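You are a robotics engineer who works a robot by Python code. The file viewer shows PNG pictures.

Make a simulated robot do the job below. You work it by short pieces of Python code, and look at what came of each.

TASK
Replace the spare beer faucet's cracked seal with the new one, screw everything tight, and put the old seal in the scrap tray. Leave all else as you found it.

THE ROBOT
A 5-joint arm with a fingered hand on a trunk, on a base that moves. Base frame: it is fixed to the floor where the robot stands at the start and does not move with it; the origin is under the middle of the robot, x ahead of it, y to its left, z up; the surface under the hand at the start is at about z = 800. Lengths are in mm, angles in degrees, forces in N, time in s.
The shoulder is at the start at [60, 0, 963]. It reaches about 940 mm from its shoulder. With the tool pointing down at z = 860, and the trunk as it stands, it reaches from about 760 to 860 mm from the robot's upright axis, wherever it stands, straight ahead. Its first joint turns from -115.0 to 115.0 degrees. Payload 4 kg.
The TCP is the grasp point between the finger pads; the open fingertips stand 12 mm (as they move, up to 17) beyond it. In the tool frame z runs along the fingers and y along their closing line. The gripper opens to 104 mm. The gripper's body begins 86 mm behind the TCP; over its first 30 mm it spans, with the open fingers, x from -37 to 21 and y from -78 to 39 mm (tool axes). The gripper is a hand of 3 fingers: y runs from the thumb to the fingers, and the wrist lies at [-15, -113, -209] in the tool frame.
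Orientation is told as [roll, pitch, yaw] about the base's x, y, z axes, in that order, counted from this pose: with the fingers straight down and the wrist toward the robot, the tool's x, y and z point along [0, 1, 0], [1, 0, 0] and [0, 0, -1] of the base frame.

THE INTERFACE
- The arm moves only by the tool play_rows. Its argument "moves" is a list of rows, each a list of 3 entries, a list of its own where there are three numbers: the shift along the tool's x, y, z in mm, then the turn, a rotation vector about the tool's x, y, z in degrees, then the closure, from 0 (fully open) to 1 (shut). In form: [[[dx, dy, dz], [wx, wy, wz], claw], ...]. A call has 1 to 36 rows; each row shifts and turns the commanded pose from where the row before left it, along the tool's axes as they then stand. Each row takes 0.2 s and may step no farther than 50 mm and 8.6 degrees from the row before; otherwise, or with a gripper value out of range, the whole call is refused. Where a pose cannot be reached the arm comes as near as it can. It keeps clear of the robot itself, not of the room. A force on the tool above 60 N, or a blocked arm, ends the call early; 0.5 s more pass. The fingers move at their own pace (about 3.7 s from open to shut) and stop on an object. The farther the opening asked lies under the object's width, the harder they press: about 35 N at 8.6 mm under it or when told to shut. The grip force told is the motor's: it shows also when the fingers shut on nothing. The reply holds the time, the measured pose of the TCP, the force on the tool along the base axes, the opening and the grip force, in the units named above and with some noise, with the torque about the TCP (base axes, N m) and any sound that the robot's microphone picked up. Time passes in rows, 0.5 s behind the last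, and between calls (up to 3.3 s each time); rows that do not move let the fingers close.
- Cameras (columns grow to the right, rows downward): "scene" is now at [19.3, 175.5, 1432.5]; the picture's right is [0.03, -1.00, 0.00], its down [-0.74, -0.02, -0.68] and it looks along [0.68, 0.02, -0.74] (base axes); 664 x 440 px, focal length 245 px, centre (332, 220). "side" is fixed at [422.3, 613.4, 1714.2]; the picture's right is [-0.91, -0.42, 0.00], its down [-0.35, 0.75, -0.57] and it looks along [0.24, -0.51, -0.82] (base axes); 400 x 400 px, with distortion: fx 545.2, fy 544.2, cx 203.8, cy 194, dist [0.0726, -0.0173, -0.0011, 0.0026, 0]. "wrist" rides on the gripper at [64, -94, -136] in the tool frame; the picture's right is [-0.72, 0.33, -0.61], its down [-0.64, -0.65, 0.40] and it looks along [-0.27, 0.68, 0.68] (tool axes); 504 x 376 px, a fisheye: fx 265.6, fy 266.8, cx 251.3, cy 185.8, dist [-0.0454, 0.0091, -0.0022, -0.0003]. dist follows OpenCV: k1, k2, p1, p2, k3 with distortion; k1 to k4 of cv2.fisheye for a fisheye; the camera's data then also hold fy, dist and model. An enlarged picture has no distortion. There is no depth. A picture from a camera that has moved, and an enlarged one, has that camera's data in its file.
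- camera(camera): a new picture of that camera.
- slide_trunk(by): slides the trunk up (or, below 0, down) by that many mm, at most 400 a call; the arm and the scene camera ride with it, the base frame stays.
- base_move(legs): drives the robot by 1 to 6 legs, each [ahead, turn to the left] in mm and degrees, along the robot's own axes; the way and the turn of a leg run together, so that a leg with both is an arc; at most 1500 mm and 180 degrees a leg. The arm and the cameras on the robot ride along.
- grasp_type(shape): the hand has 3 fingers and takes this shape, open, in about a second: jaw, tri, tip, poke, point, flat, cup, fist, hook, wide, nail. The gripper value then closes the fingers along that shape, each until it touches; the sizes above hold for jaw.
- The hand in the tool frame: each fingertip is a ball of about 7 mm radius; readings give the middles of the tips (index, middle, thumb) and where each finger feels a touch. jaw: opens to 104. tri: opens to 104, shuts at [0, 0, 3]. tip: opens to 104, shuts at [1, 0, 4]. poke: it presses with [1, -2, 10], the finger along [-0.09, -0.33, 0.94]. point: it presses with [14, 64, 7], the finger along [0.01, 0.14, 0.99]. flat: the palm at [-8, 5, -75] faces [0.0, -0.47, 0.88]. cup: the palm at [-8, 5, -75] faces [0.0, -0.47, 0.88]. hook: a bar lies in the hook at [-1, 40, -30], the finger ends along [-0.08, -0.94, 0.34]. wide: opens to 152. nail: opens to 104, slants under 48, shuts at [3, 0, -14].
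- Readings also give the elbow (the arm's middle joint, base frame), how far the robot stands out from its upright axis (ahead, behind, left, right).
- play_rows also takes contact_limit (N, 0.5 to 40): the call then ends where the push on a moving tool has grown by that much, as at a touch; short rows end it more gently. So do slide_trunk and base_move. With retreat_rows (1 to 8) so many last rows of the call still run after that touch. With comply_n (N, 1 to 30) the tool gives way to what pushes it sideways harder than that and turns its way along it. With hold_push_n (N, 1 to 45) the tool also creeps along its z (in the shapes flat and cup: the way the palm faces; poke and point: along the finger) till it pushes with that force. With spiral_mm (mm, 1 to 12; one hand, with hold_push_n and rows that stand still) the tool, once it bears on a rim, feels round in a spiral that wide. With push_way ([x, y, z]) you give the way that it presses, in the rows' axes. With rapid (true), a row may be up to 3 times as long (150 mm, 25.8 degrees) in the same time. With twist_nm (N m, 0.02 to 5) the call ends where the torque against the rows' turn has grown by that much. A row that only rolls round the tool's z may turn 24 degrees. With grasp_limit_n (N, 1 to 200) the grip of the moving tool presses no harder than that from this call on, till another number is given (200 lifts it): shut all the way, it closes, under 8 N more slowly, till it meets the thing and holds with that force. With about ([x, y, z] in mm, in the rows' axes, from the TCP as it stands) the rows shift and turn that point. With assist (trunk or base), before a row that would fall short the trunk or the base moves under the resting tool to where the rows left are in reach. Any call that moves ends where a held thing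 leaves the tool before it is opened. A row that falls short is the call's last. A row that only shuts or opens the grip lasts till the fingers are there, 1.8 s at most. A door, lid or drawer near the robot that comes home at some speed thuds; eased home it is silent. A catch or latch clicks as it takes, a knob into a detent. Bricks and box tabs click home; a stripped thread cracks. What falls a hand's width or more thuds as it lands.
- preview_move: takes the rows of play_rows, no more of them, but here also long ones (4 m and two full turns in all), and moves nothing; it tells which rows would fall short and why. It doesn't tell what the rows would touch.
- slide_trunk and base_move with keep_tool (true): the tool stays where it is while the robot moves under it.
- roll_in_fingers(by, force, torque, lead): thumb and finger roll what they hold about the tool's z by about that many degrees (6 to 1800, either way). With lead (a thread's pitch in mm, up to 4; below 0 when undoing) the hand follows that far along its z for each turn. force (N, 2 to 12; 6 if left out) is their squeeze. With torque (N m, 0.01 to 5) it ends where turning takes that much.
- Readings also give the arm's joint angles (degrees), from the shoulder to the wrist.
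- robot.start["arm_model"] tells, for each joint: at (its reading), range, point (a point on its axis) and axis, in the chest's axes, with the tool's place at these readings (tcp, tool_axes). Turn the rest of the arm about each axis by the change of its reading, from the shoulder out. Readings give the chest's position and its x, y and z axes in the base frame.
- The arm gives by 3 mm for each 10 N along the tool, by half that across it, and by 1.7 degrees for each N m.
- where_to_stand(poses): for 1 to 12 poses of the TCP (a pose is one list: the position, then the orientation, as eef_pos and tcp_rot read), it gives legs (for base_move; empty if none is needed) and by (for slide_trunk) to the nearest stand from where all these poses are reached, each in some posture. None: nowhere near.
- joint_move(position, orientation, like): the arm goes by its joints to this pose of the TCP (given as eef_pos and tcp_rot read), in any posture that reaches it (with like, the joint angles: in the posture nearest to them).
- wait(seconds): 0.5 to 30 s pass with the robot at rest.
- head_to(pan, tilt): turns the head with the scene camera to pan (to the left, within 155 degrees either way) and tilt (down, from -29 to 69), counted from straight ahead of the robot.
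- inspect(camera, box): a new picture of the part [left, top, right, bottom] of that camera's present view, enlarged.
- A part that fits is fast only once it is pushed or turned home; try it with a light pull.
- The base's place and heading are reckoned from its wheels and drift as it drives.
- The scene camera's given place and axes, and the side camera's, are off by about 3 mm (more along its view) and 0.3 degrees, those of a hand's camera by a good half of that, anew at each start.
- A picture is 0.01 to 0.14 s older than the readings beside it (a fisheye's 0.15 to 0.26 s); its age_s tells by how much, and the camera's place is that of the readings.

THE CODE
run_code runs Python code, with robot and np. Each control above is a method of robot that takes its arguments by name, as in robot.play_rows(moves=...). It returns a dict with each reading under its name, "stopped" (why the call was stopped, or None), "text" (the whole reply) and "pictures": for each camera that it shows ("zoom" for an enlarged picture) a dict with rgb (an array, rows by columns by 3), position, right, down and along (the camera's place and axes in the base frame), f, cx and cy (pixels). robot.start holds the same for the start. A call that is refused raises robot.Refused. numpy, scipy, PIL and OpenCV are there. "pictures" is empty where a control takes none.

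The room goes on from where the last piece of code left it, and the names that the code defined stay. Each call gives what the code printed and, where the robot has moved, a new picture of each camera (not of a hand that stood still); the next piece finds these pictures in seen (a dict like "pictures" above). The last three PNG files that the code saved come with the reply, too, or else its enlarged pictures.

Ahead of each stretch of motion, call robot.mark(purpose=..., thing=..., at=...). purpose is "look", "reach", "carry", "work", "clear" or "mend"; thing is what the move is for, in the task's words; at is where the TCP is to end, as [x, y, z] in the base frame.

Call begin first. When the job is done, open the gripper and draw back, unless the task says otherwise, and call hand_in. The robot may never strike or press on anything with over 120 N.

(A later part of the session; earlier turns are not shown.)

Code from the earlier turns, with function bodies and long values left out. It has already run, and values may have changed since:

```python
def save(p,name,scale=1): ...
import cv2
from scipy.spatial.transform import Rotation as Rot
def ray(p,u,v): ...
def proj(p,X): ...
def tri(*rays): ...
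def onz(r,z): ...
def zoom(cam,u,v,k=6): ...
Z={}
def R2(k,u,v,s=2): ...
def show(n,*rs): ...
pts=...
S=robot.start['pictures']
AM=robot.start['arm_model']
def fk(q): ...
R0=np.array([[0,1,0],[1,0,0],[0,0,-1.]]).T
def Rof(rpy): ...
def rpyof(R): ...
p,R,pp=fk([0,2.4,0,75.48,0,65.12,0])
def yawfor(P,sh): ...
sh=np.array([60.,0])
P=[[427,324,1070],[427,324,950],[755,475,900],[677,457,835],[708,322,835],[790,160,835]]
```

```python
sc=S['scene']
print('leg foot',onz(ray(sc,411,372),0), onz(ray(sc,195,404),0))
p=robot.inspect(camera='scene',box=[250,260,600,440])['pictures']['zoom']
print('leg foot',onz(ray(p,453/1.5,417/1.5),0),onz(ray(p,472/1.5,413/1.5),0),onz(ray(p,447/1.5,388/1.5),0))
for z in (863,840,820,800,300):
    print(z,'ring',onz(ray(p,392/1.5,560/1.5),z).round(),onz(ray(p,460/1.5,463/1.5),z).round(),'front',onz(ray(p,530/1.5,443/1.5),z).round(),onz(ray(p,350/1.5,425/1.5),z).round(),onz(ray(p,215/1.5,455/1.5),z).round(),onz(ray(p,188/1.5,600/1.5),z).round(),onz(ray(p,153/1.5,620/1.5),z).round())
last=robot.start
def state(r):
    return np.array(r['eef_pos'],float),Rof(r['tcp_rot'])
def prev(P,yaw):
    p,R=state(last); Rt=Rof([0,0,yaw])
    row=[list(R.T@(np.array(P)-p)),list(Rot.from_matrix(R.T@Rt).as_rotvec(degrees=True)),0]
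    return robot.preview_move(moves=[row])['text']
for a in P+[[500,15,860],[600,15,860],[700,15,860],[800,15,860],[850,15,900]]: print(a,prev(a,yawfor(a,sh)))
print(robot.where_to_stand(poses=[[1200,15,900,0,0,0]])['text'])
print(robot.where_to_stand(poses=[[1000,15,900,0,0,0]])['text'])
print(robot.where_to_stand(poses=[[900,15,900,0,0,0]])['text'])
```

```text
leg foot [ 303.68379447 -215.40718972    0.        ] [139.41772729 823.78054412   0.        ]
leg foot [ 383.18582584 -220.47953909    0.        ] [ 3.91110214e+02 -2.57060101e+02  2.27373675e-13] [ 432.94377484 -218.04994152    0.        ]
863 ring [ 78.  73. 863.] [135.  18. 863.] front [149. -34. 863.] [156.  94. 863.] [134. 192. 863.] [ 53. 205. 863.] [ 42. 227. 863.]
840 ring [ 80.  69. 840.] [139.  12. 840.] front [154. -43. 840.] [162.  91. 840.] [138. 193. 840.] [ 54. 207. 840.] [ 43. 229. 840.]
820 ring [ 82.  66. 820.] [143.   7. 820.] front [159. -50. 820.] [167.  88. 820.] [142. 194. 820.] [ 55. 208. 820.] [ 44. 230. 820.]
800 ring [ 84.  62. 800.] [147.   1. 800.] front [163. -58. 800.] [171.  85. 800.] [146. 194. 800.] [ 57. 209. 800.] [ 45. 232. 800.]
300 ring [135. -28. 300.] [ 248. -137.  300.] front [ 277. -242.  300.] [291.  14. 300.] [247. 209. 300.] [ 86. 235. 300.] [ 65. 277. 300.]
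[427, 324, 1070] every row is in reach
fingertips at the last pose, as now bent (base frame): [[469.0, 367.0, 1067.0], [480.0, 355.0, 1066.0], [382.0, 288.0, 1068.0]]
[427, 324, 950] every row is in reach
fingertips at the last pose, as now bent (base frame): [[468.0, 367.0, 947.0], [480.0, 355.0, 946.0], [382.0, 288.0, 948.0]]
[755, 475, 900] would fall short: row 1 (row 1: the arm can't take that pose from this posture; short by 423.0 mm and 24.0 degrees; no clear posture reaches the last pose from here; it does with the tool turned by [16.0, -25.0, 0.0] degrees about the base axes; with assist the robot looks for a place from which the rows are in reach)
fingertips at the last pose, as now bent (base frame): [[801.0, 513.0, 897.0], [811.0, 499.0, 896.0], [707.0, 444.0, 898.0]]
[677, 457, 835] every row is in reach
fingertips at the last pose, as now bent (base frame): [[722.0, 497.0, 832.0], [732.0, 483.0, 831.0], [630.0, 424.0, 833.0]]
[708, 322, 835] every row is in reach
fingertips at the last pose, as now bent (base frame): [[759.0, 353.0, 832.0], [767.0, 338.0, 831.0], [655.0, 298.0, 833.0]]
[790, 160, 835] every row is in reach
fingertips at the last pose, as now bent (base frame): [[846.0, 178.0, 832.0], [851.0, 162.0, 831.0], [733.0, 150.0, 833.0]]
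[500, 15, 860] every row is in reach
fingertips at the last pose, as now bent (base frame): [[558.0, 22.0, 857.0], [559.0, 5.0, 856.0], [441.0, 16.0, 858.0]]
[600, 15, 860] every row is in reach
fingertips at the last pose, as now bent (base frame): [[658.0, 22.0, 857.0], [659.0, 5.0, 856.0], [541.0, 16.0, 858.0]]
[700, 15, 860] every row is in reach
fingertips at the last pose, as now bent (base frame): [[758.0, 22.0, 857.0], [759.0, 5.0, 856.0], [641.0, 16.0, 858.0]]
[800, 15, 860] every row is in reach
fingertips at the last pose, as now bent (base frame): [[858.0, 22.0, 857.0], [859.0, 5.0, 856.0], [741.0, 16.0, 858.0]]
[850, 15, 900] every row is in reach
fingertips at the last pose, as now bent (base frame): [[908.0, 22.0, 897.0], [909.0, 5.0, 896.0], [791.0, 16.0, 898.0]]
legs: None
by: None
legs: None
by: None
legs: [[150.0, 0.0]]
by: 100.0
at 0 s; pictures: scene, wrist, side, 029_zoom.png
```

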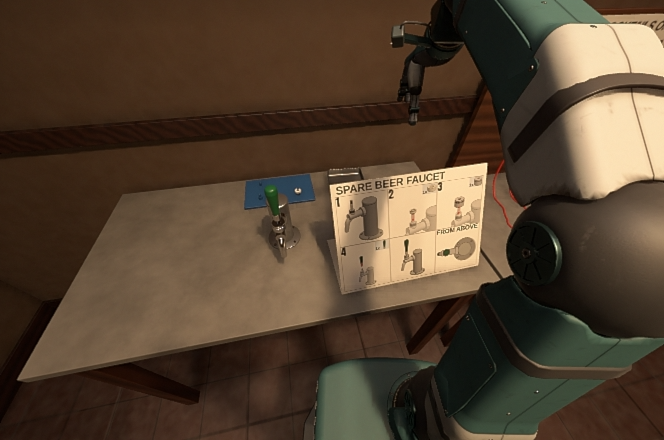

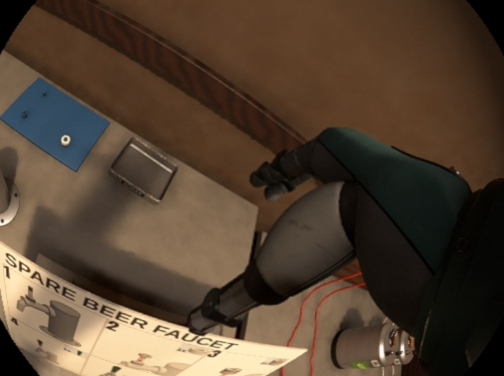

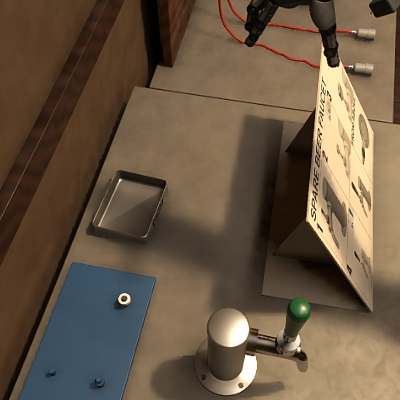

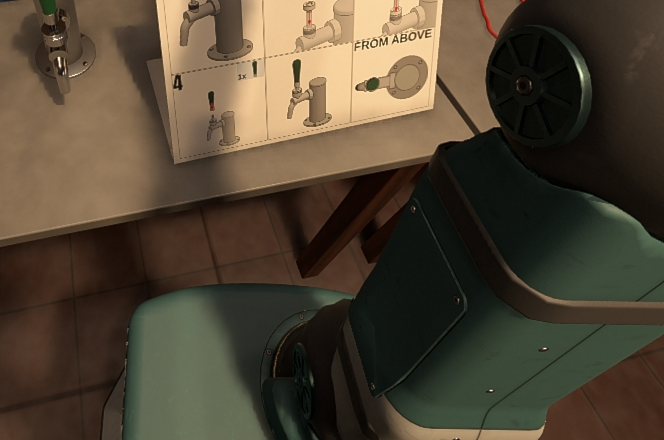

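```python
Z['sc0_full']=robot.camera(camera='scene')['pictures']['scene']
Z['sc0_hand']=zoom('scene',412,100,6)
Z['si0_hand']=zoom('side',292,50,3.6)
LOG=[]
def rep(r,full=False):
    global last
    last=r; LOG.append({k:v for k,v in r.items() if k!='pictures'})
    if full: print(r['text'])
    else:
        skip=('joint angles','elbow','trunk travel','robot x','stands out','chest','head pan','shape')
        print(' | '.join(l for l in r['text'].split('\n') if not l.startswith(skip)))
    return r
robot.mark(purpose='reach',thing='faucet handle',at=[427,324,1072])
rep(robot.slide_trunk(by=130,keep_tool=True))
rep(robot.base_move(legs=[[70,14]]),True)
```

```text
time: 2.5 | eef_pos: [565.0, 25.1, 1201.4] | tcp_rot: [0.5, 0.0, 0.4] | ft_force: [0.2, 0.1, 0.8] | wrist_torque: [-0.01, -0.02, 0.0] | grip_width: 104.0 | finger_force: 0.1 | fingertips: [[6.1, 58.0, 2.7], [-11.2, 59.2, 4.5], [-0.3, -58.9, 1.6]]
time: 4.0
eef_pos: [611.6, 168.9, 1202.8]
tcp_rot: [0.6, 0.0, 14.4]
ft_force: [0.5, -0.8, 0.0]
wrist_torque: [-0.02, 0.04, 0.03]
grip_width: 104.0
finger_force: 0.0
shape: jaw
fingertips: [[6.1, 58.0, 2.7], [-11.2, 59.2, 4.5], [-0.3, -58.9, 1.6]]
joint angles: [-0.9, -0.6, 0.0, 99.7, 0.0, 43.8, 0.8]
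elbow: [161.8, 32.5, 1432.7]
trunk travel left (down, up): [-605.0, 385.0]
robot x, y, heading: [71.1, 8.3, 14.3]
stands out: [640.0, 286.0, 326.0, 326.0]
chest position: [69.4, 8.1, 1090.8]
chest axes: [[0.9701, 0.2429, -0.0004], [-0.2429, 0.9701, -0.0001], [0.0003, 0.0002, 1.0]]
head pan, tilt: [1.9, 47.4]
at 4 s; pictures: scene, wrist, side, 046_zoom.png, 047_zoom.png
```

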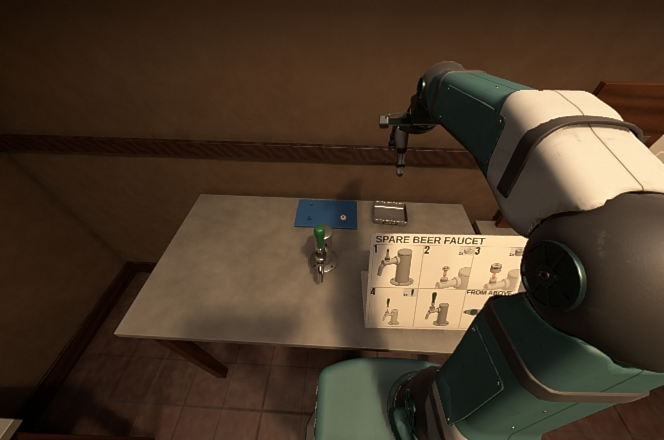

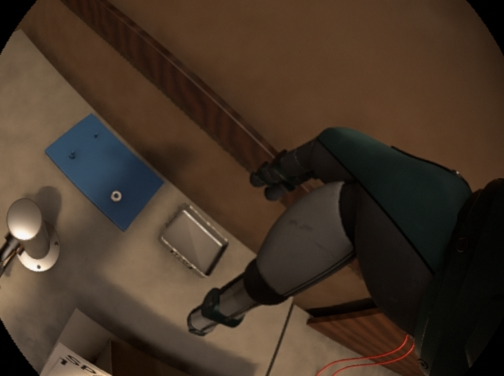

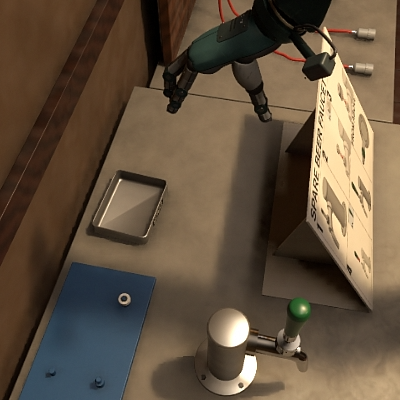

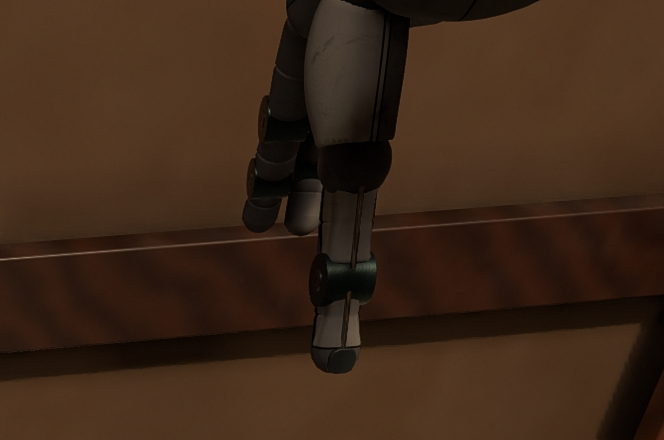

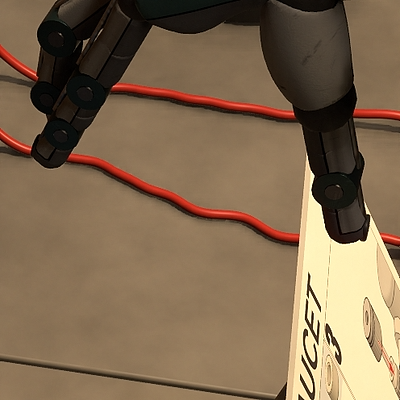

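```python
st1=last
def zat(cam,X,k=6):
    p=robot.camera(camera=cam)['pictures'][cam]
    u,v=proj(p,X)[0]
    return zoom(cam,u,v,k)
Z['sc1_f']=zoom('scene',322,252,6)
Z['sc1_m']=zoom('scene',335,212,6)
Z['wr1_m']=robot.inspect(camera='wrist',box=[45,112,165,232])['pictures']['zoom']
Z['wr1_f']=robot.inspect(camera='wrist',box=[0,195,80,275])['pictures']['zoom']
save(Z['sc1_f'],'a.png',2);save(Z['sc1_m'],'b.png',2);save(Z['wr1_m'],'c.png',2)
for k in ('sc1_f','wr1_m'): print({a:b for a,b in Z[k].items() if a!='rgb'})
```

```text
{'position': array([  45.7,  183.6, 1560.6]), 'right': array([ 2.745e-01, -9.616e-01,  1.000e-04]), 'down': array([-0.7083, -0.2023, -0.6763]), 'along': array([ 0.6503,  0.1856, -0.7366]), 'f': 1455.0, 'cx': 391.5, 'cy': 29.7, 'age_s': 0.118}
{'position': array([ 504.1,  205.9, 1338.5]), 'right': array([ 0.4956, -0.621 ,  0.6073]), 'down': array([-0.4743, -0.7793, -0.4097]), 'along': array([ 0.7276, -0.085 , -0.6807]), 'f': 689.3, 'cx': 737.5, 'cy': 303.0, 'age_s': 0.219}
at 4 s; pictures: a.png, b.png, c.png
```

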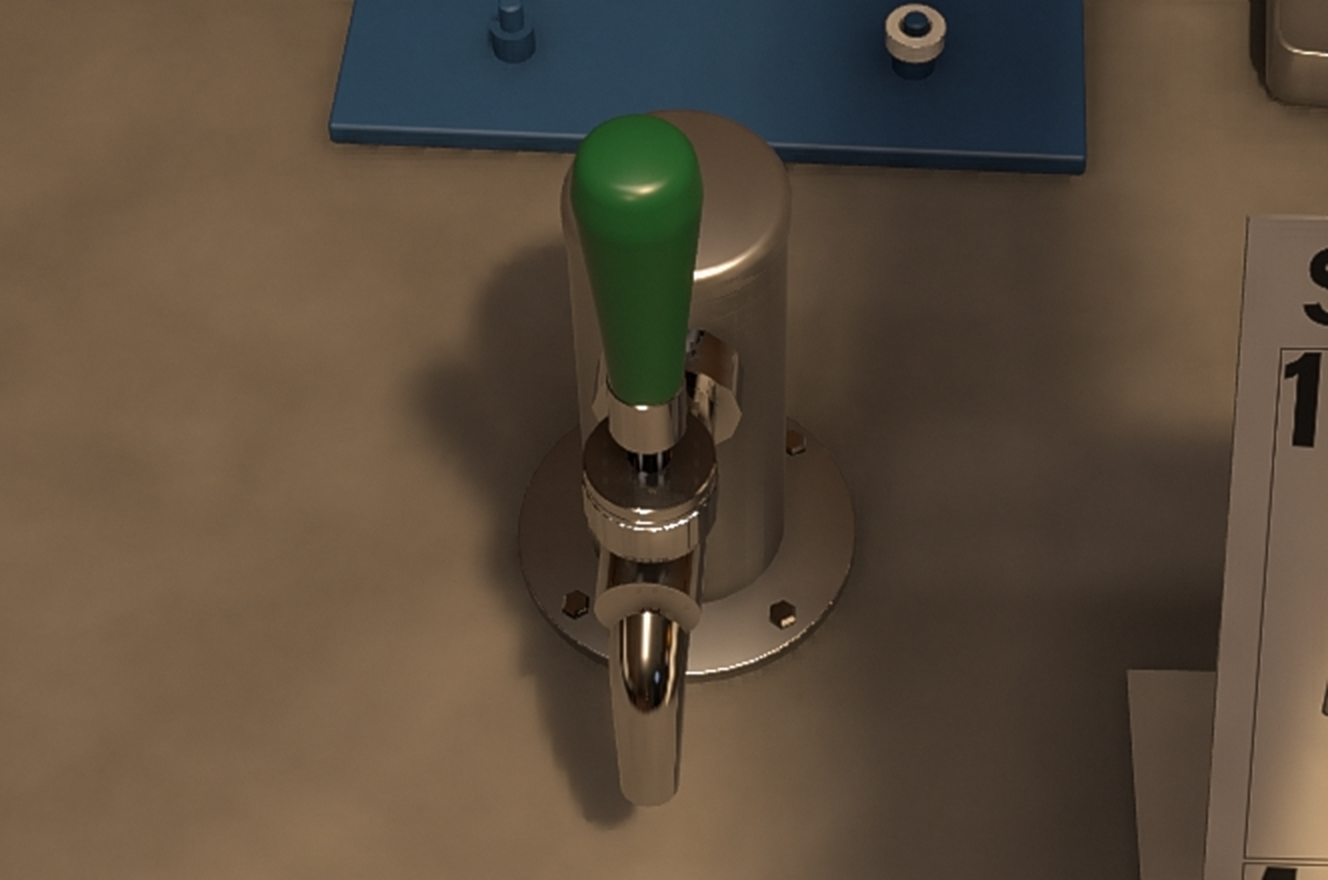

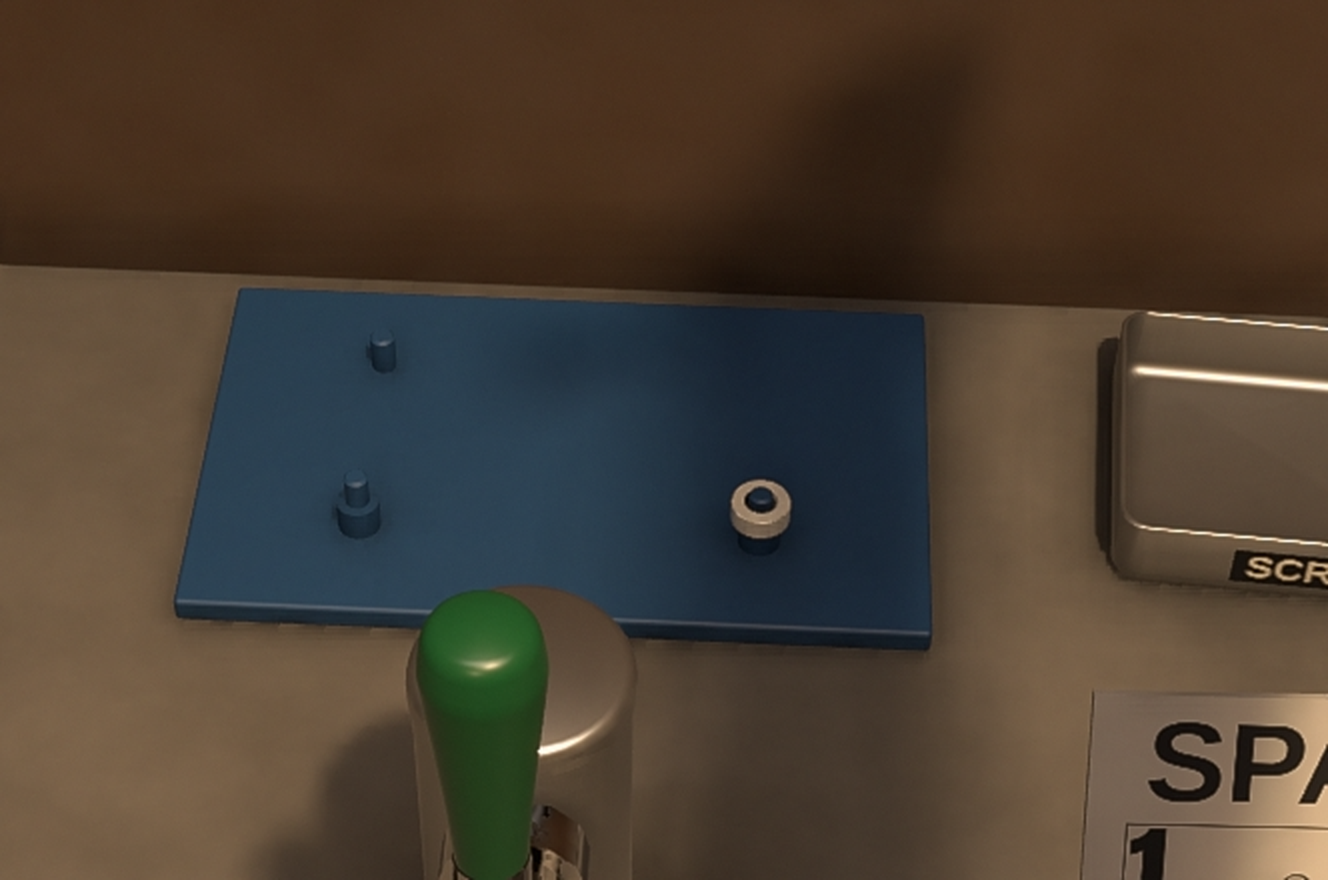

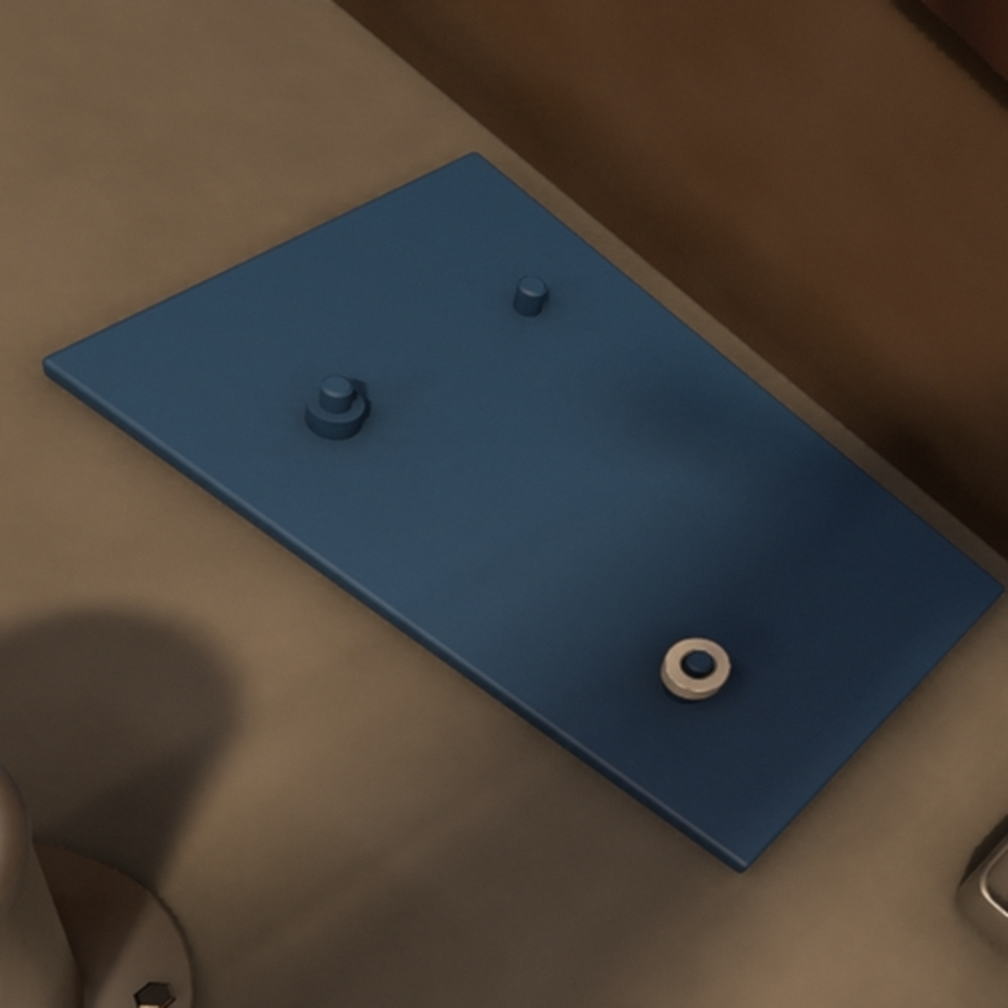

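```python
from scipy.optimize import least_squares
# observations: name -> (picture key, u, v) in 2x pixels
OBS={k:list(v) for k,v in pts.items() if k!='htop'}
OBS['pegH']+=[('sc1_m',382.5,338),('wr1_m',532,286)]
OBS['pegB']+=[('sc1_m',356,477.5),('wr1_m',337,386)]
OBS['pegS']+=[('sc1_m',761,495),('wr1_m',698,662)]
OBS['seal']+=[('sc1_m',761,502),('wr1_m',697,665)]
OBS['matc']+=[('sc1_m',930,633),('wr1_m',745,865)]
OBS['matFL']=[('sc_m',239,634),('wr_m',121,479),('sc1_m',177,600),('wr1_m',45,361)]
OBS['matBL']=[('sc_m',259,311),('wr_m',452,325),('sc1_m',241,289),('wr1_m',476,152)]
OBS['matBR']=[('sc_m',1018,225),('wr_m',949,614),('sc1_m',923,315),('wr1_m',1004,590)]
OBS['bonnet']+=[('sc1_f',650,460)]
OBS['boltBR']=[('sc_f',810,515),('wr_m',353,890),('sc1_f',795,440),('wr1_m',153,994)]
def kind(k): return {'sc':0,'wr':1,'si':2}[k[:2]]
def stand0(k): return k[:3] in('sc_','wr_','sc0','wr0')
def corr(p,kd,E,s0=False):
    e=E[6*kd:6*kd+6]
    R=np.array([p['right'],p['down'],p['along']]).T
    U,_,Vt=np.linalg.svd(R);R=U@Vt
    pos=np.array(p['position'])+R@e[:3]; R=R@Rot.from_rotvec(e[3:],degrees=True).as_matrix()
    if s0:
        Q=Rot.from_euler('z',E[20],degrees=True).as_matrix(); pos=Q@pos+[E[18],E[19],0]; R=Q@R
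    q=dict(p);q.update(position=pos,right=R[:,0],down=R[:,1],along=R[:,2]);return q
KNOWN=[]  # (key,u,v,X,sigma)
PRIOR=[]  # (name,axis,value,sigma)
sig=np.array([3,3,5,.3,.3,.3, 1.7,1.7,2.5,.17,.17,.17, 4,4,5,.35,.35,.35, 2,2,.3])
def BA(verbose=True):
    global E,PT
    names=list(OBS)
    X0=np.array([tri(*[R2(*a[:3]) for a in OBS[n]])[0] for n in names])
    def res(x,lab=None):
        E=x[:21];X=dict(zip(names,x[21:].reshape(-1,3)));out=list(E/sig);cache={}
        def one(k,u,v,P,s,n):
            if k not in cache: cache[k]=corr(Z[k],kind(k),E,stand0(k))
            q=cache[k];d=(P-q['position'])@q['along']
            e=(proj(q,P)[0]-[u/2,v/2])*d/q['f']; out.extend(e/s)
            if lab is not None: lab.append((n,k,e.round(2)))
        for n in names:
            for a in OBS[n]: one(a[0],a[1],a[2],X[n],a[3] if len(a)>3 else 0.4,n)
        for k,u,v,P,s in KNOWN: one(k,u,v,np.array(P),s,'known')
        zs=np.array([X[n][2] for n in('matc','matFL','matBL','matBR')]);out.extend((zs-zs.mean())/.4)
        for n,ax,val,s in PRIOR: out.append((X[n][ax]-val)/s)
        return np.array(out)
    s=least_squares(res,np.r_[np.zeros(21),X0.ravel()])
    E=s.x[:21];PT=dict(zip(names,s.x[21:].reshape(-1,3)))
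    sd=np.sqrt(np.diag(np.linalg.inv(s.jac.T@s.jac)))[21:].reshape(-1,3)
    if verbose:
        print('E',E.round(2),'cost',round(s.cost,1))
        for n,d in zip(names,sd): print(n,PT[n].round(1),d.round(1))
        lab=[];res(s.x,lab);print([l for l in lab if np.abs(l[2]).max()>.6])
BA()
def tips(r):
    p,R=state(r); return p+np.array(r['fingertips'])@R.T
def C(k): return corr(Z[k],kind(k),E,stand0(k))
def circ(c,r,n=60):
    t=np.linspace(0,2*np.pi,n); return np.array(c)+np.stack([r*np.cos(t),r*np.sin(t),0*t],1)
def overlay(k,balls=(),curves=(),s=2,gain=1.0):
    q=C(k);im=cv2.resize(q['rgb'],None,fx=s,fy=s,interpolation=cv2.INTER_CUBIC)
    if gain!=1: im=(255*(im/255.)**(1/gain)).astype(np.uint8)
    for X,r in balls:
        u=proj(q,X)[0]*s;d=(X-q['position'])@q['along']
        cv2.circle(im,(int(u[0]*16),int(u[1]*16)),int(16*s*r*q['f']/d),(0,255,255),1,cv2.LINE_AA,4)
        cv2.circle(im,(int(u[0]),int(u[1])),1,(0,255,255),-1)
    for cu in curves:
        for u in proj(q,cu)*s: cv2.circle(im,(int(u[0]*16-8),int(u[1]*16-8)),14,(255,0,255),-1,cv2.LINE_AA,4)
    return im
Z['sc1_h']=zoom('scene',400,155,6);Z['si1_h']=zoom('side',218,90,3.3)
save(overlay('sc1_h',[(t,7) for t in tips(st1)],gain=1.6),'a.png');save(overlay('si1_h',[(t,7) for t in tips(st1)],gain=1.6),'b.png')
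Z['wr1_h']=robot.inspect(camera='wrist',box=[160,150,330,350])['pictures']['zoom']
save(overlay('wr1_h',[(t,7) for t in tips(st1)],gain=1.6),'c.png')
```

```text
E [-0.99  0.63 -0.34 -0.06  0.6  -0.31 -0.15 -0.82 -0.72  0.03  0.23 -0.18
  2.23 -0.5   4.17  0.23 -0.13  0.28  3.41  1.68 -0.11] cost 38.3
pegH [758.1 469.1 831.7] [2.8 2.  2.8]
pegB [680.9 451.4 840.9] [2.5 1.9 2.7]
pegS [711.  316.8 842.1] [2.6 1.8 2.7]
seal [711.2 316.8 838.5] [2.6 1.8 2.7]
matc [687.3 251.5 817.9] [2.5 1.7 2.7]
bonnet [429.8 319.6 972.5] [2.  1.6 2.5]
matFL [630.8 499.  817.2] [2.5 1.9 2.7]
matBL [782.3 534.  817.5] [2.9 2.2 2.8]
matBR [838.5 285.6 818. ] [3.1 1.9 2.8]
boltBR [550.  314.6 817.8] [2.3 1.7 2.7]
[('pegH', 'sc_m', array([-0.73, -0.08])), ('matc', 'si_s', array([-0.61,  0.09])), ('bonnet', 'sc_f', array([0.11, 0.67])), ('bonnet', 'sc1_f', array([ 0.1 , -0.84])), ('matFL', 'sc1_m', array([0.71, 0.11])), ('matBL', 'wr1_m', array([-0.71, -0.17])), ('matBR', 'wr_m', array([ 0.78, -0.42])), ('matBR', 'sc1_m', array([0.02, 0.84])), ('boltBR', 'sc1_f', array([-0.29, -0.61]))]
at 4 s; pictures: a.png, b.png, c.png
```

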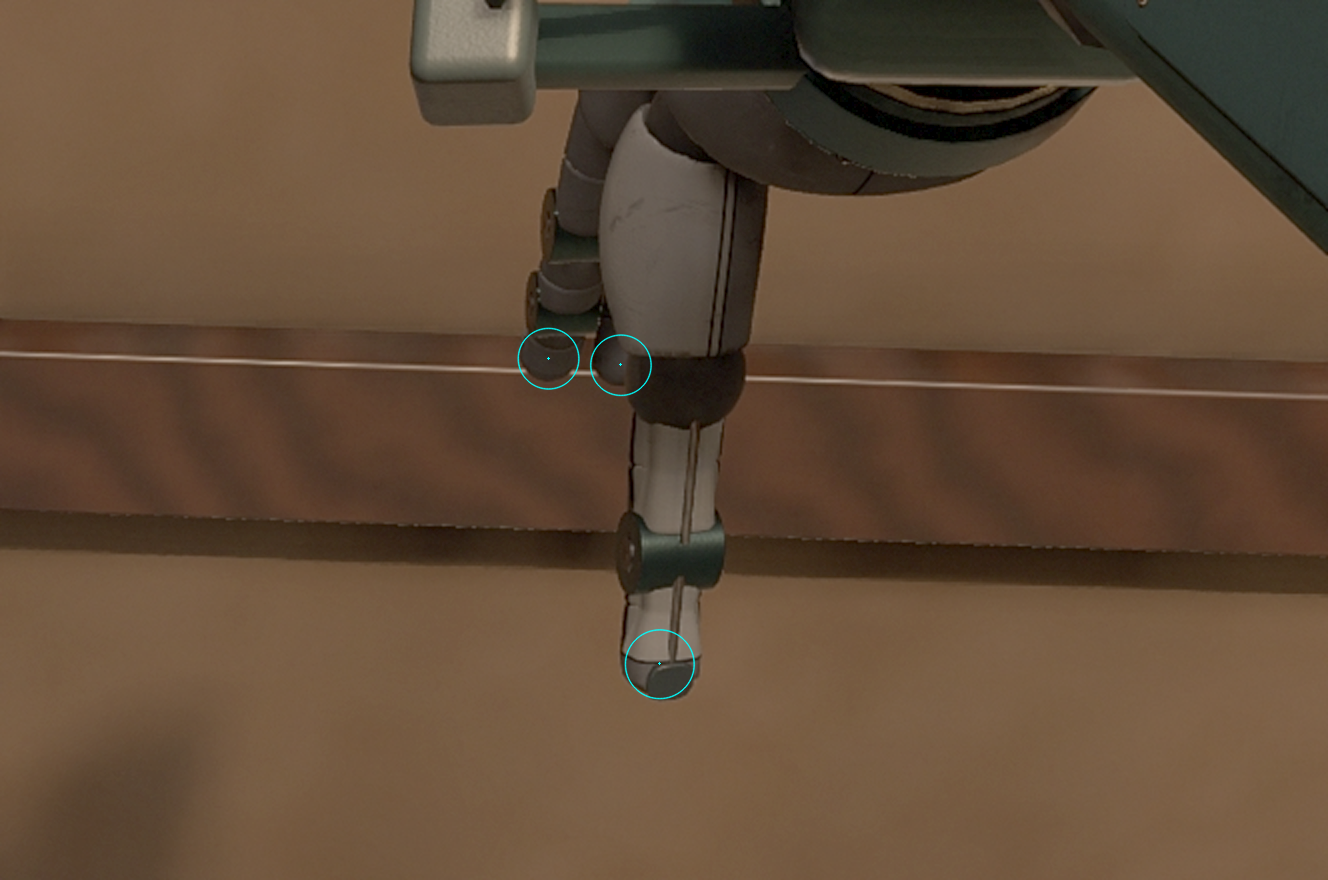

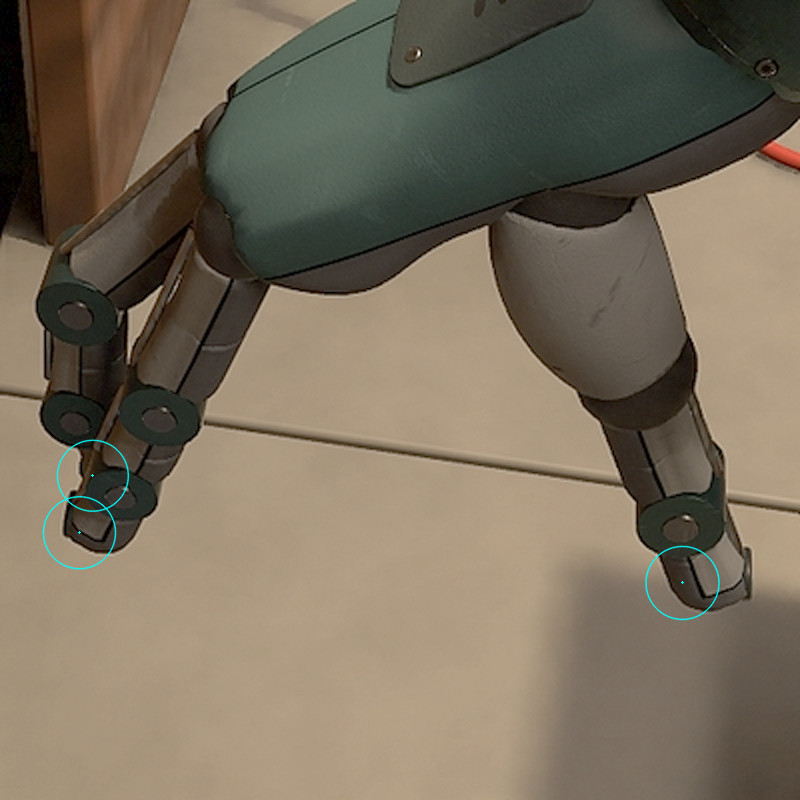

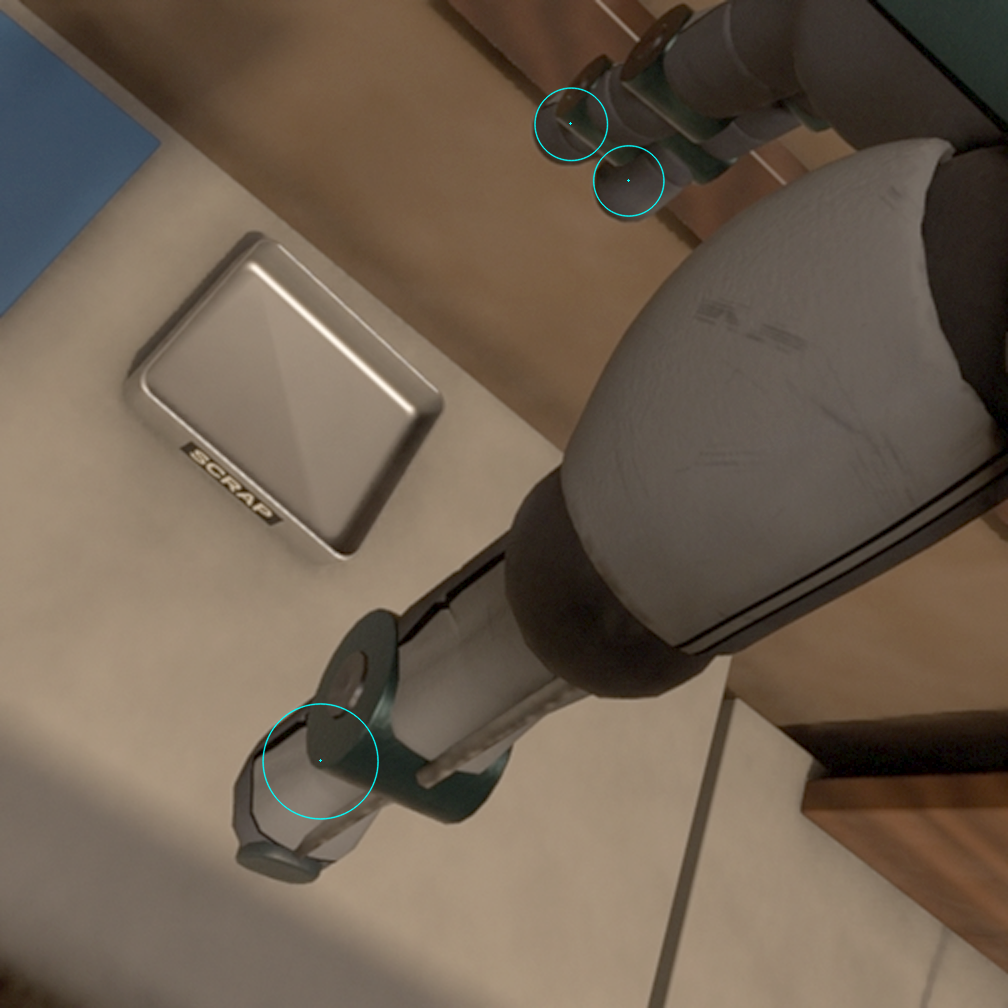

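```python
def shoulder(r=None):
    r=r or last
    return (np.array(r['chest position'])+60*np.array(r['chest axes'][0]))[:2]
CL=[0.0]
def cl(w): return float(np.clip(1-w/104.,0,1))
def rows_for(path,claws,start=None,tilt=(0,0)):
    p,R=start or state(last); sh=shoulder(); rows=[]
    for P,c in zip(path,claws):
        Rt=Rof([0,0,yawfor(P,sh)])
        rows.append([[float(x) for x in R.T@(P-p)],[float(x) for x in Rot.from_matrix(R.T@Rt).as_rotvec(degrees=True)],float(c)])
        p,R=P,Rt
    return rows
def smooth_path(wps,vmax=38,rad=40,acc=14,v0=None,v1=None):
    # polyline with rounded corners, sampled with a trapezoid speed profile (mm a row)
    W=[np.array(w,float) for w in wps];pl=[W[0]]
    for i in range(1,len(W)-1):
        a,b,c=W[i-1],W[i],W[i+1]
        ri=rad[i-1] if hasattr(rad,'__len__') else rad
        la,lc=np.linalg.norm(a-b),np.linalg.norm(c-b)
        ra=min(ri,la*(1 if i==1 else .5));rc=min(ri,lc*(1 if i==len(W)-2 else .5))
        A=b+(a-b)/la*ra;Cc=b+(c-b)/lc*rc
        for t in np.linspace(0,1,15): pl.append((1-t)**2*A+2*t*(1-t)*b+t*t*Cc)
    pl.append(W[-1]);pl=np.array(pl)
    s=np.r_[0,np.cumsum(np.linalg.norm(np.diff(pl,axis=0),axis=1))];L=s[-1]
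    for n in range(1,200):
        i=np.arange(n);v=np.minimum(vmax,np.minimum((v0 or acc*.6)+acc*i,(v1 or acc*.5)+acc*(n-1-i)))
        if v.sum()>=L:break
    ss=np.cumsum(v)*L/v.sum()
    return np.stack([np.interp(ss,s,pl[:,k]) for k in range(3)],1)
def go(wps,claw=None,vmax=38,rad=40,acc=14,hold=0,check=True,cfrac=(0,.8),**kw):
    path=smooth_path([state(last)[0]]+list(wps),vmax,rad,acc)
    n=len(path);c1=CL[0] if claw is None else claw
    t=np.clip((np.arange(1,n+1)/n-cfrac[0])/(cfrac[1]-cfrac[0]),0,1)
    rows=rows_for(path,CL[0]+(c1-CL[0])*t)+[[[0,0,0],[0,0,0],c1]]*hold
    if check:
        t=robot.preview_move(moves=rows)['text']
        if not t.startswith('every row'): print(t); return None
    CL[0]=c1
    return rep(robot.play_rows(moves=rows,**kw))
robot.mark(purpose='reach',thing='faucet handle',at=[430,320,1070])
rep(robot.grasp_type(shape='tip'))
go([[429,319.5,1150],[429,319.5,1108]],claw=cl(52),rad=42,hold=2)
print(last['joint angles'],last['chest position'])
```

```text
time: 4.9 | eef_pos: [611.1, 168.7, 1203.1] | tcp_rot: [0.6, 0.0, 14.4] | ft_force: [0.3, 0.7, 0.5] | wrist_torque: [-0.02, -0.01, 0.03] | grip_width: 97.7 | finger_force: 0.0 | fingertips: [[-0.3, 58.2, 2.0], [-9.2, -3.6, -42.8], [-0.3, -58.9, 1.6]]
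time: 7.6 | eef_pos: [428.2, 319.5, 1105.9] | tcp_rot: [-0.3, -0.2, 42.7] | ft_force: [-0.3, 0.4, 0.4] | mean force: [0.07, -0.07, -0.24] | wrist_torque: [0.0, 0.0, 0.02] | grip_width: 50.1 | finger_force: 0.0 | fingertips: [[0.3, 32.6, 4.3], [-8.6, -4.5, -47.0], [0.3, -33.9, 3.3]] | joints allow a turn about the tool's z of: [0.0, 0.0]
[-28.4, -11.1, 0.0, 126.2, 0.0, 27.9, -0.3] [69.0, 8.0, 1090.8]
at 8 s; pictures: scene, wrist, side
```

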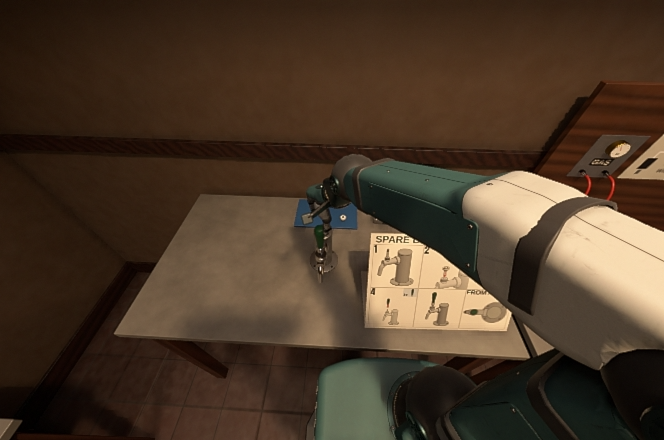

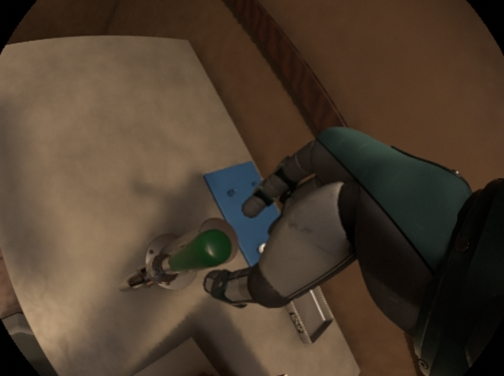

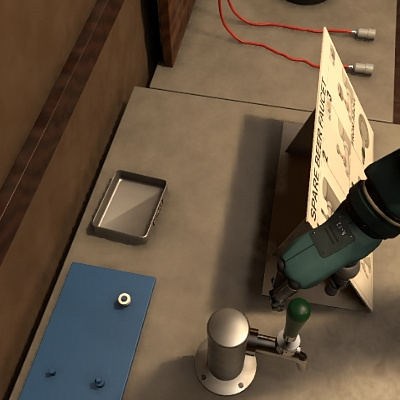

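```python
st2=last
Z['wr2_f']=robot.inspect(camera='wrist',box=[125,180,275,310])['pictures']['zoom']
Z['wr2_m']=robot.inspect(camera='wrist',box=[195,150,275,230])['pictures']['zoom']
Z['sc2_f']=zoom('scene',322,228,6)
Z['si2_f']=zoom('side',315,288,2.8)
b=[(t,7) for t in tips(st2)]
save(overlay('wr2_f',b,[circ(PT['bonnet'],16)],gain=1.5),'a.png')
save(overlay('sc2_f',b,[circ(PT['bonnet'],16)],gain=1.5),'b.png')
save(np.hstack([overlay('si2_f',b,[circ(PT['bonnet'],16)],gain=1.5),overlay('wr2_m',[(PT[n],1) for n in('pegH','pegB','matFL','matBL')],gain=1.5)[:800]]),'c.png')
```

```text
at 8 s; pictures: a.png, b.png, c.png
```

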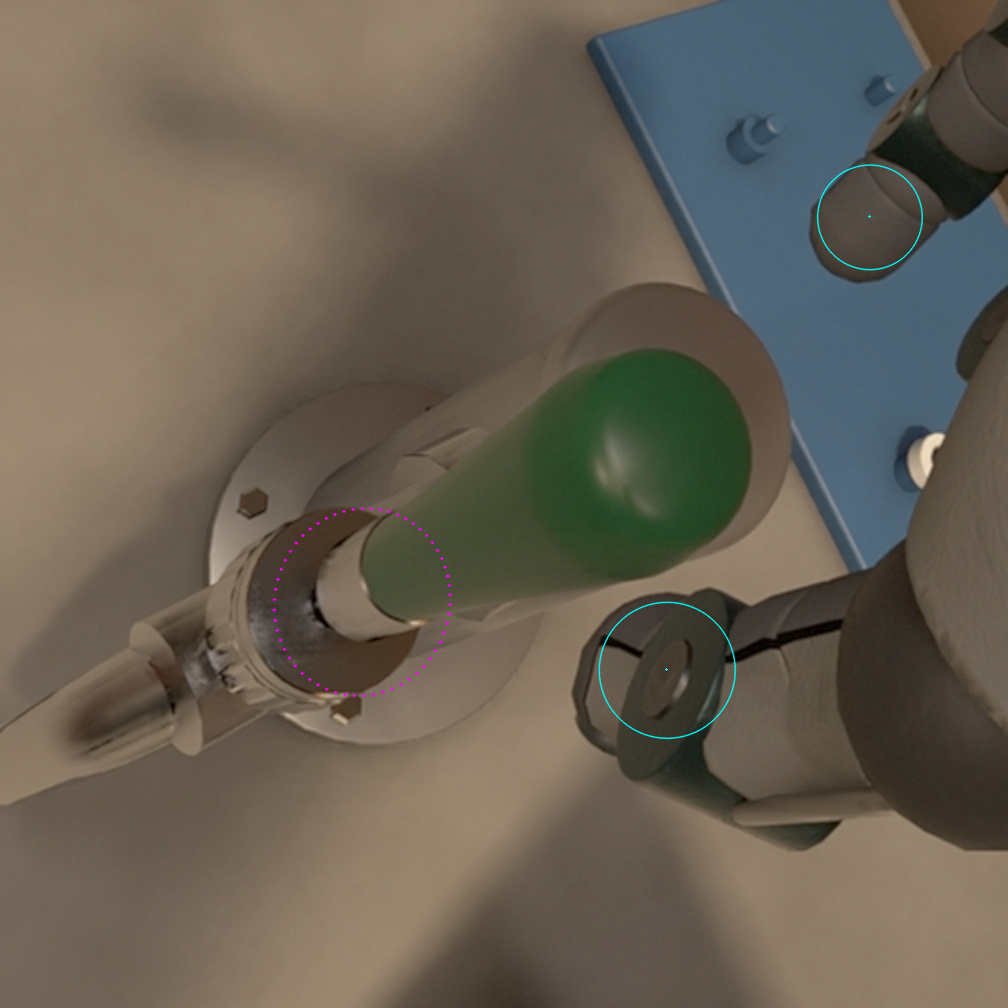

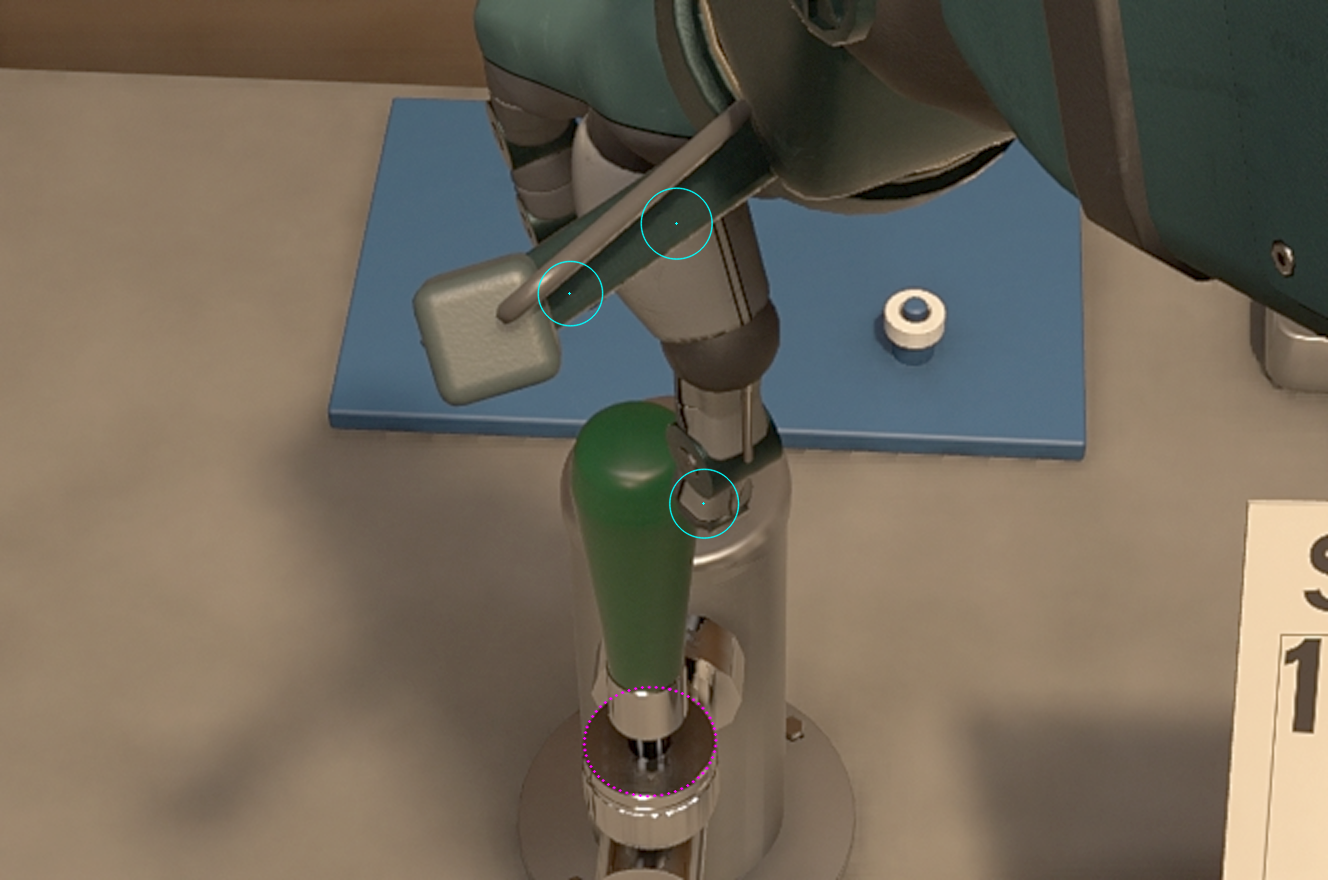

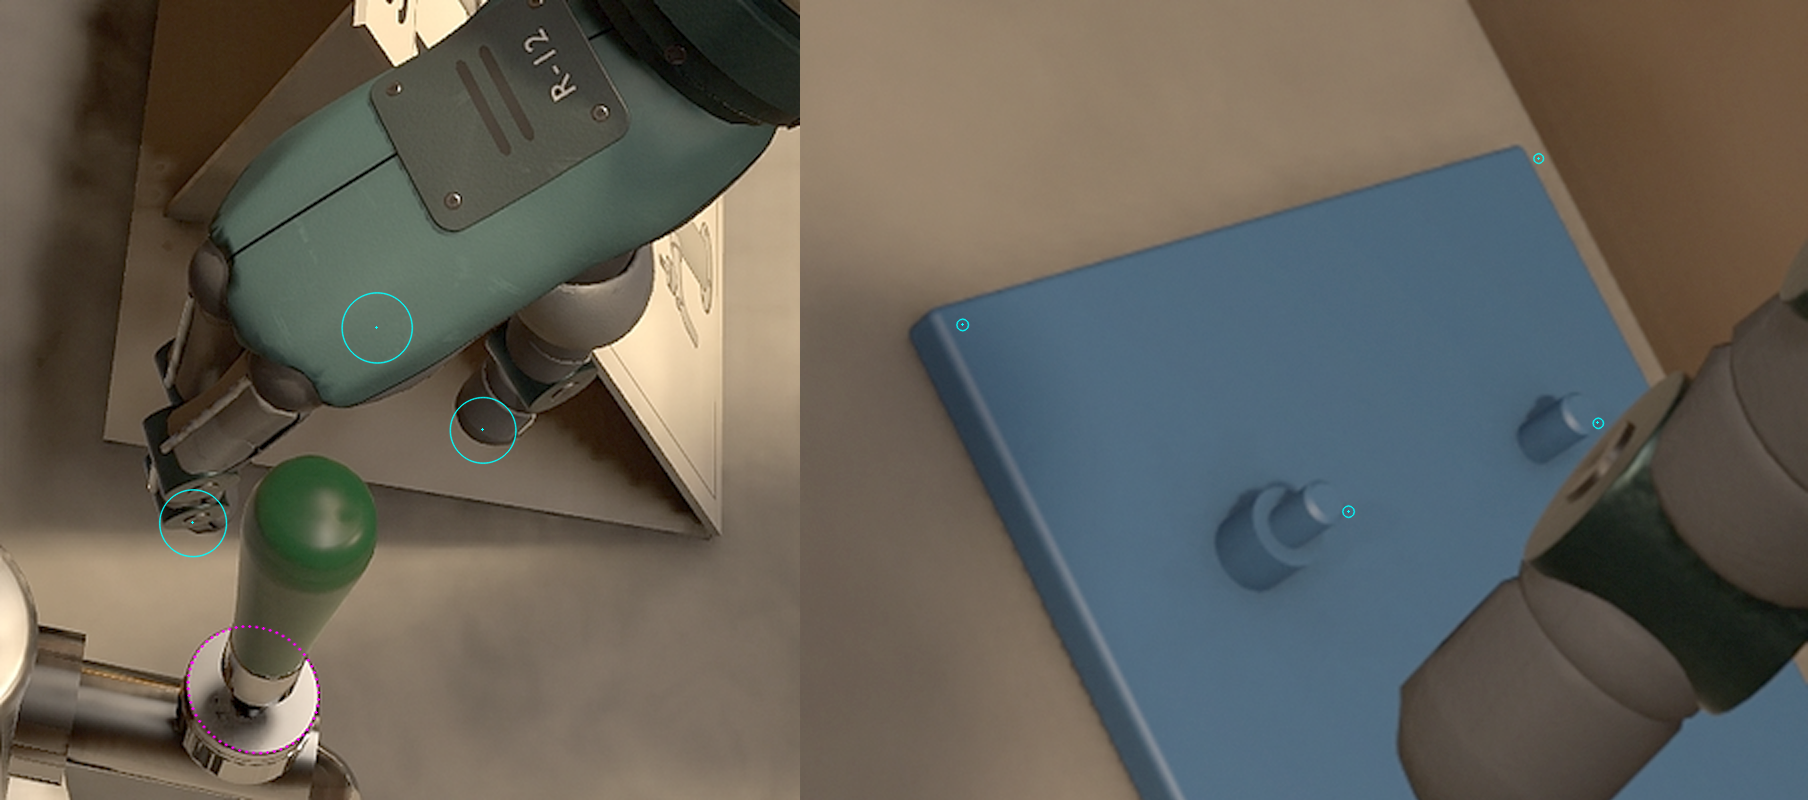

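```python
OBS['bonnet']+=[('wr2_f',335,601),('si2_f',252,692)]
OBS['pegB']+=[('wr2_m',520,503)];OBS['pegH']+=[('wr2_m',780,413)]
OBS['matFL']+=[('wr2_m',135,311)];OBS['matBL']+=[('wr2_m',721,146)]
OBS['boltFL']=[('sc_f',611,707),('sc1_f',575,602),('wr2_f',255,502)]
OBS['boltFR']=[('sc_f',827,675),('sc1_f',782,611),('wr2_f',348,709)]
T2=tips(st2);T1=tips(st1)
KNOWN[:]=[('si2_f',488,415,T2[2],2.0),('si2_f',198,503,T2[0],2.0),('sc1_h',548,352,T1[0],1.5),('sc1_h',661,661,T1[2],1.5),('si1_h',99,518,T1[0],2.5),('si1_h',704,575,T1[2],2.5),('wr2_f',864,227,T2[0],1.5),('wr1_h',569,128,T1[0],1.5)]
BA()
def green(p):
    a=cv2.GaussianBlur(p['rgb'].astype(np.float32),(0,0),1.0)
    m=((a[...,1]-a[...,0])/(a[...,1]+a[...,0]+10))
    return m
ims=[]
for k in('sc_f','sc1_f','si_f','wr2_f'):
    g=green(Z[k]); ims.append(np.clip((g+.25)*400,0,255).astype(np.uint8)[:400,:400] if k!='sc1_f' else np.clip((g+.25)*400,0,255).astype(np.uint8)[:400,100:500])
save(np.hstack(ims),'a.png')
```

```text
E [-2.75  6.38 -6.72  0.06  0.62 -0.42  1.37 -1.52 -1.8  -0.17  0.07 -0.17
 -0.47  1.96 -3.59  0.28  0.03  0.19  2.48 -0.59 -0.11] cost 71.1
pegH [760.1 472.3 824.9] [1.6 1.1 1.5]
pegB [681.9 454.5 833.9] [1.4 1.  1.4]
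pegS [712.4 317.8 835.4] [1.3 0.9 1.4]
seal [712.6 317.9 831.8] [1.3 0.9 1.4]
matc [688.2 251.6 811.1] [1.2 0.8 1.4]
bonnet [427.6 320.7 966.1] [0.8 0.7 1.2]
matFL [630.9 502.9 810.3] [1.5 1.1 1.4]
matBL [784.7 538.2 810.5] [1.8 1.3 1.4]
matBR [841.5 286.1 811.3] [1.6 1.  1.4]
boltBR [548.7 315.5 811.6] [1.1 0.8 1.4]
boltFL [473.5 361.8 811.6] [1.4 0.9 2.3]
boltFR [486.  301.2 813.9] [1.3 0.7 2.1]
[('pegB', 'wr1_m', array([-0.68,  0.02])), ('pegB', 'wr2_m', array([ 0.7 , -0.07])), ('bonnet', 'sc_f', array([0.33, 1.02])), ('bonnet', 'sc1_f', array([ 0.1 , -0.85])), ('matFL', 'wr2_m', array([0.42, 0.61])), ('matBL', 'sc1_m', array([ 0.41, -0.68])), ('matBL', 'wr1_m', array([-0.94, -0.31])), ('matBR', 'sc_m', array([-0.14,  0.77])), ('matBR', 'wr_m', array([ 0.74, -1.01])), ('matBR', 'sc1_m', array([0.41, 1.02])), ('boltBR', 'sc_f', array([-0.66, -0.01])), ('boltBR', 'wr_m', array([0.72, 0.43])), ('boltBR', 'sc1_f', array([-0.49, -0.75])), ('boltBR', 'wr1_m', array([-0.4 ,  0.72])), ('known', 'si2_f', array([-2.27,  0.12])), ('known', 'si2_f', array([-1.46,  0.79])), ('known', 'sc1_h', array([-0.46, -2.32])), ('known', 'si1_h', array([-2.48,  2.12])), ('known', 'si1_h', array([-4.15,  0.85])), ('known', 'wr2_f', array([-0.25, -1.45])), ('known', 'wr1_h', array([-0.64, -0.83]))]
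at 8 s; pictures: a.png
```

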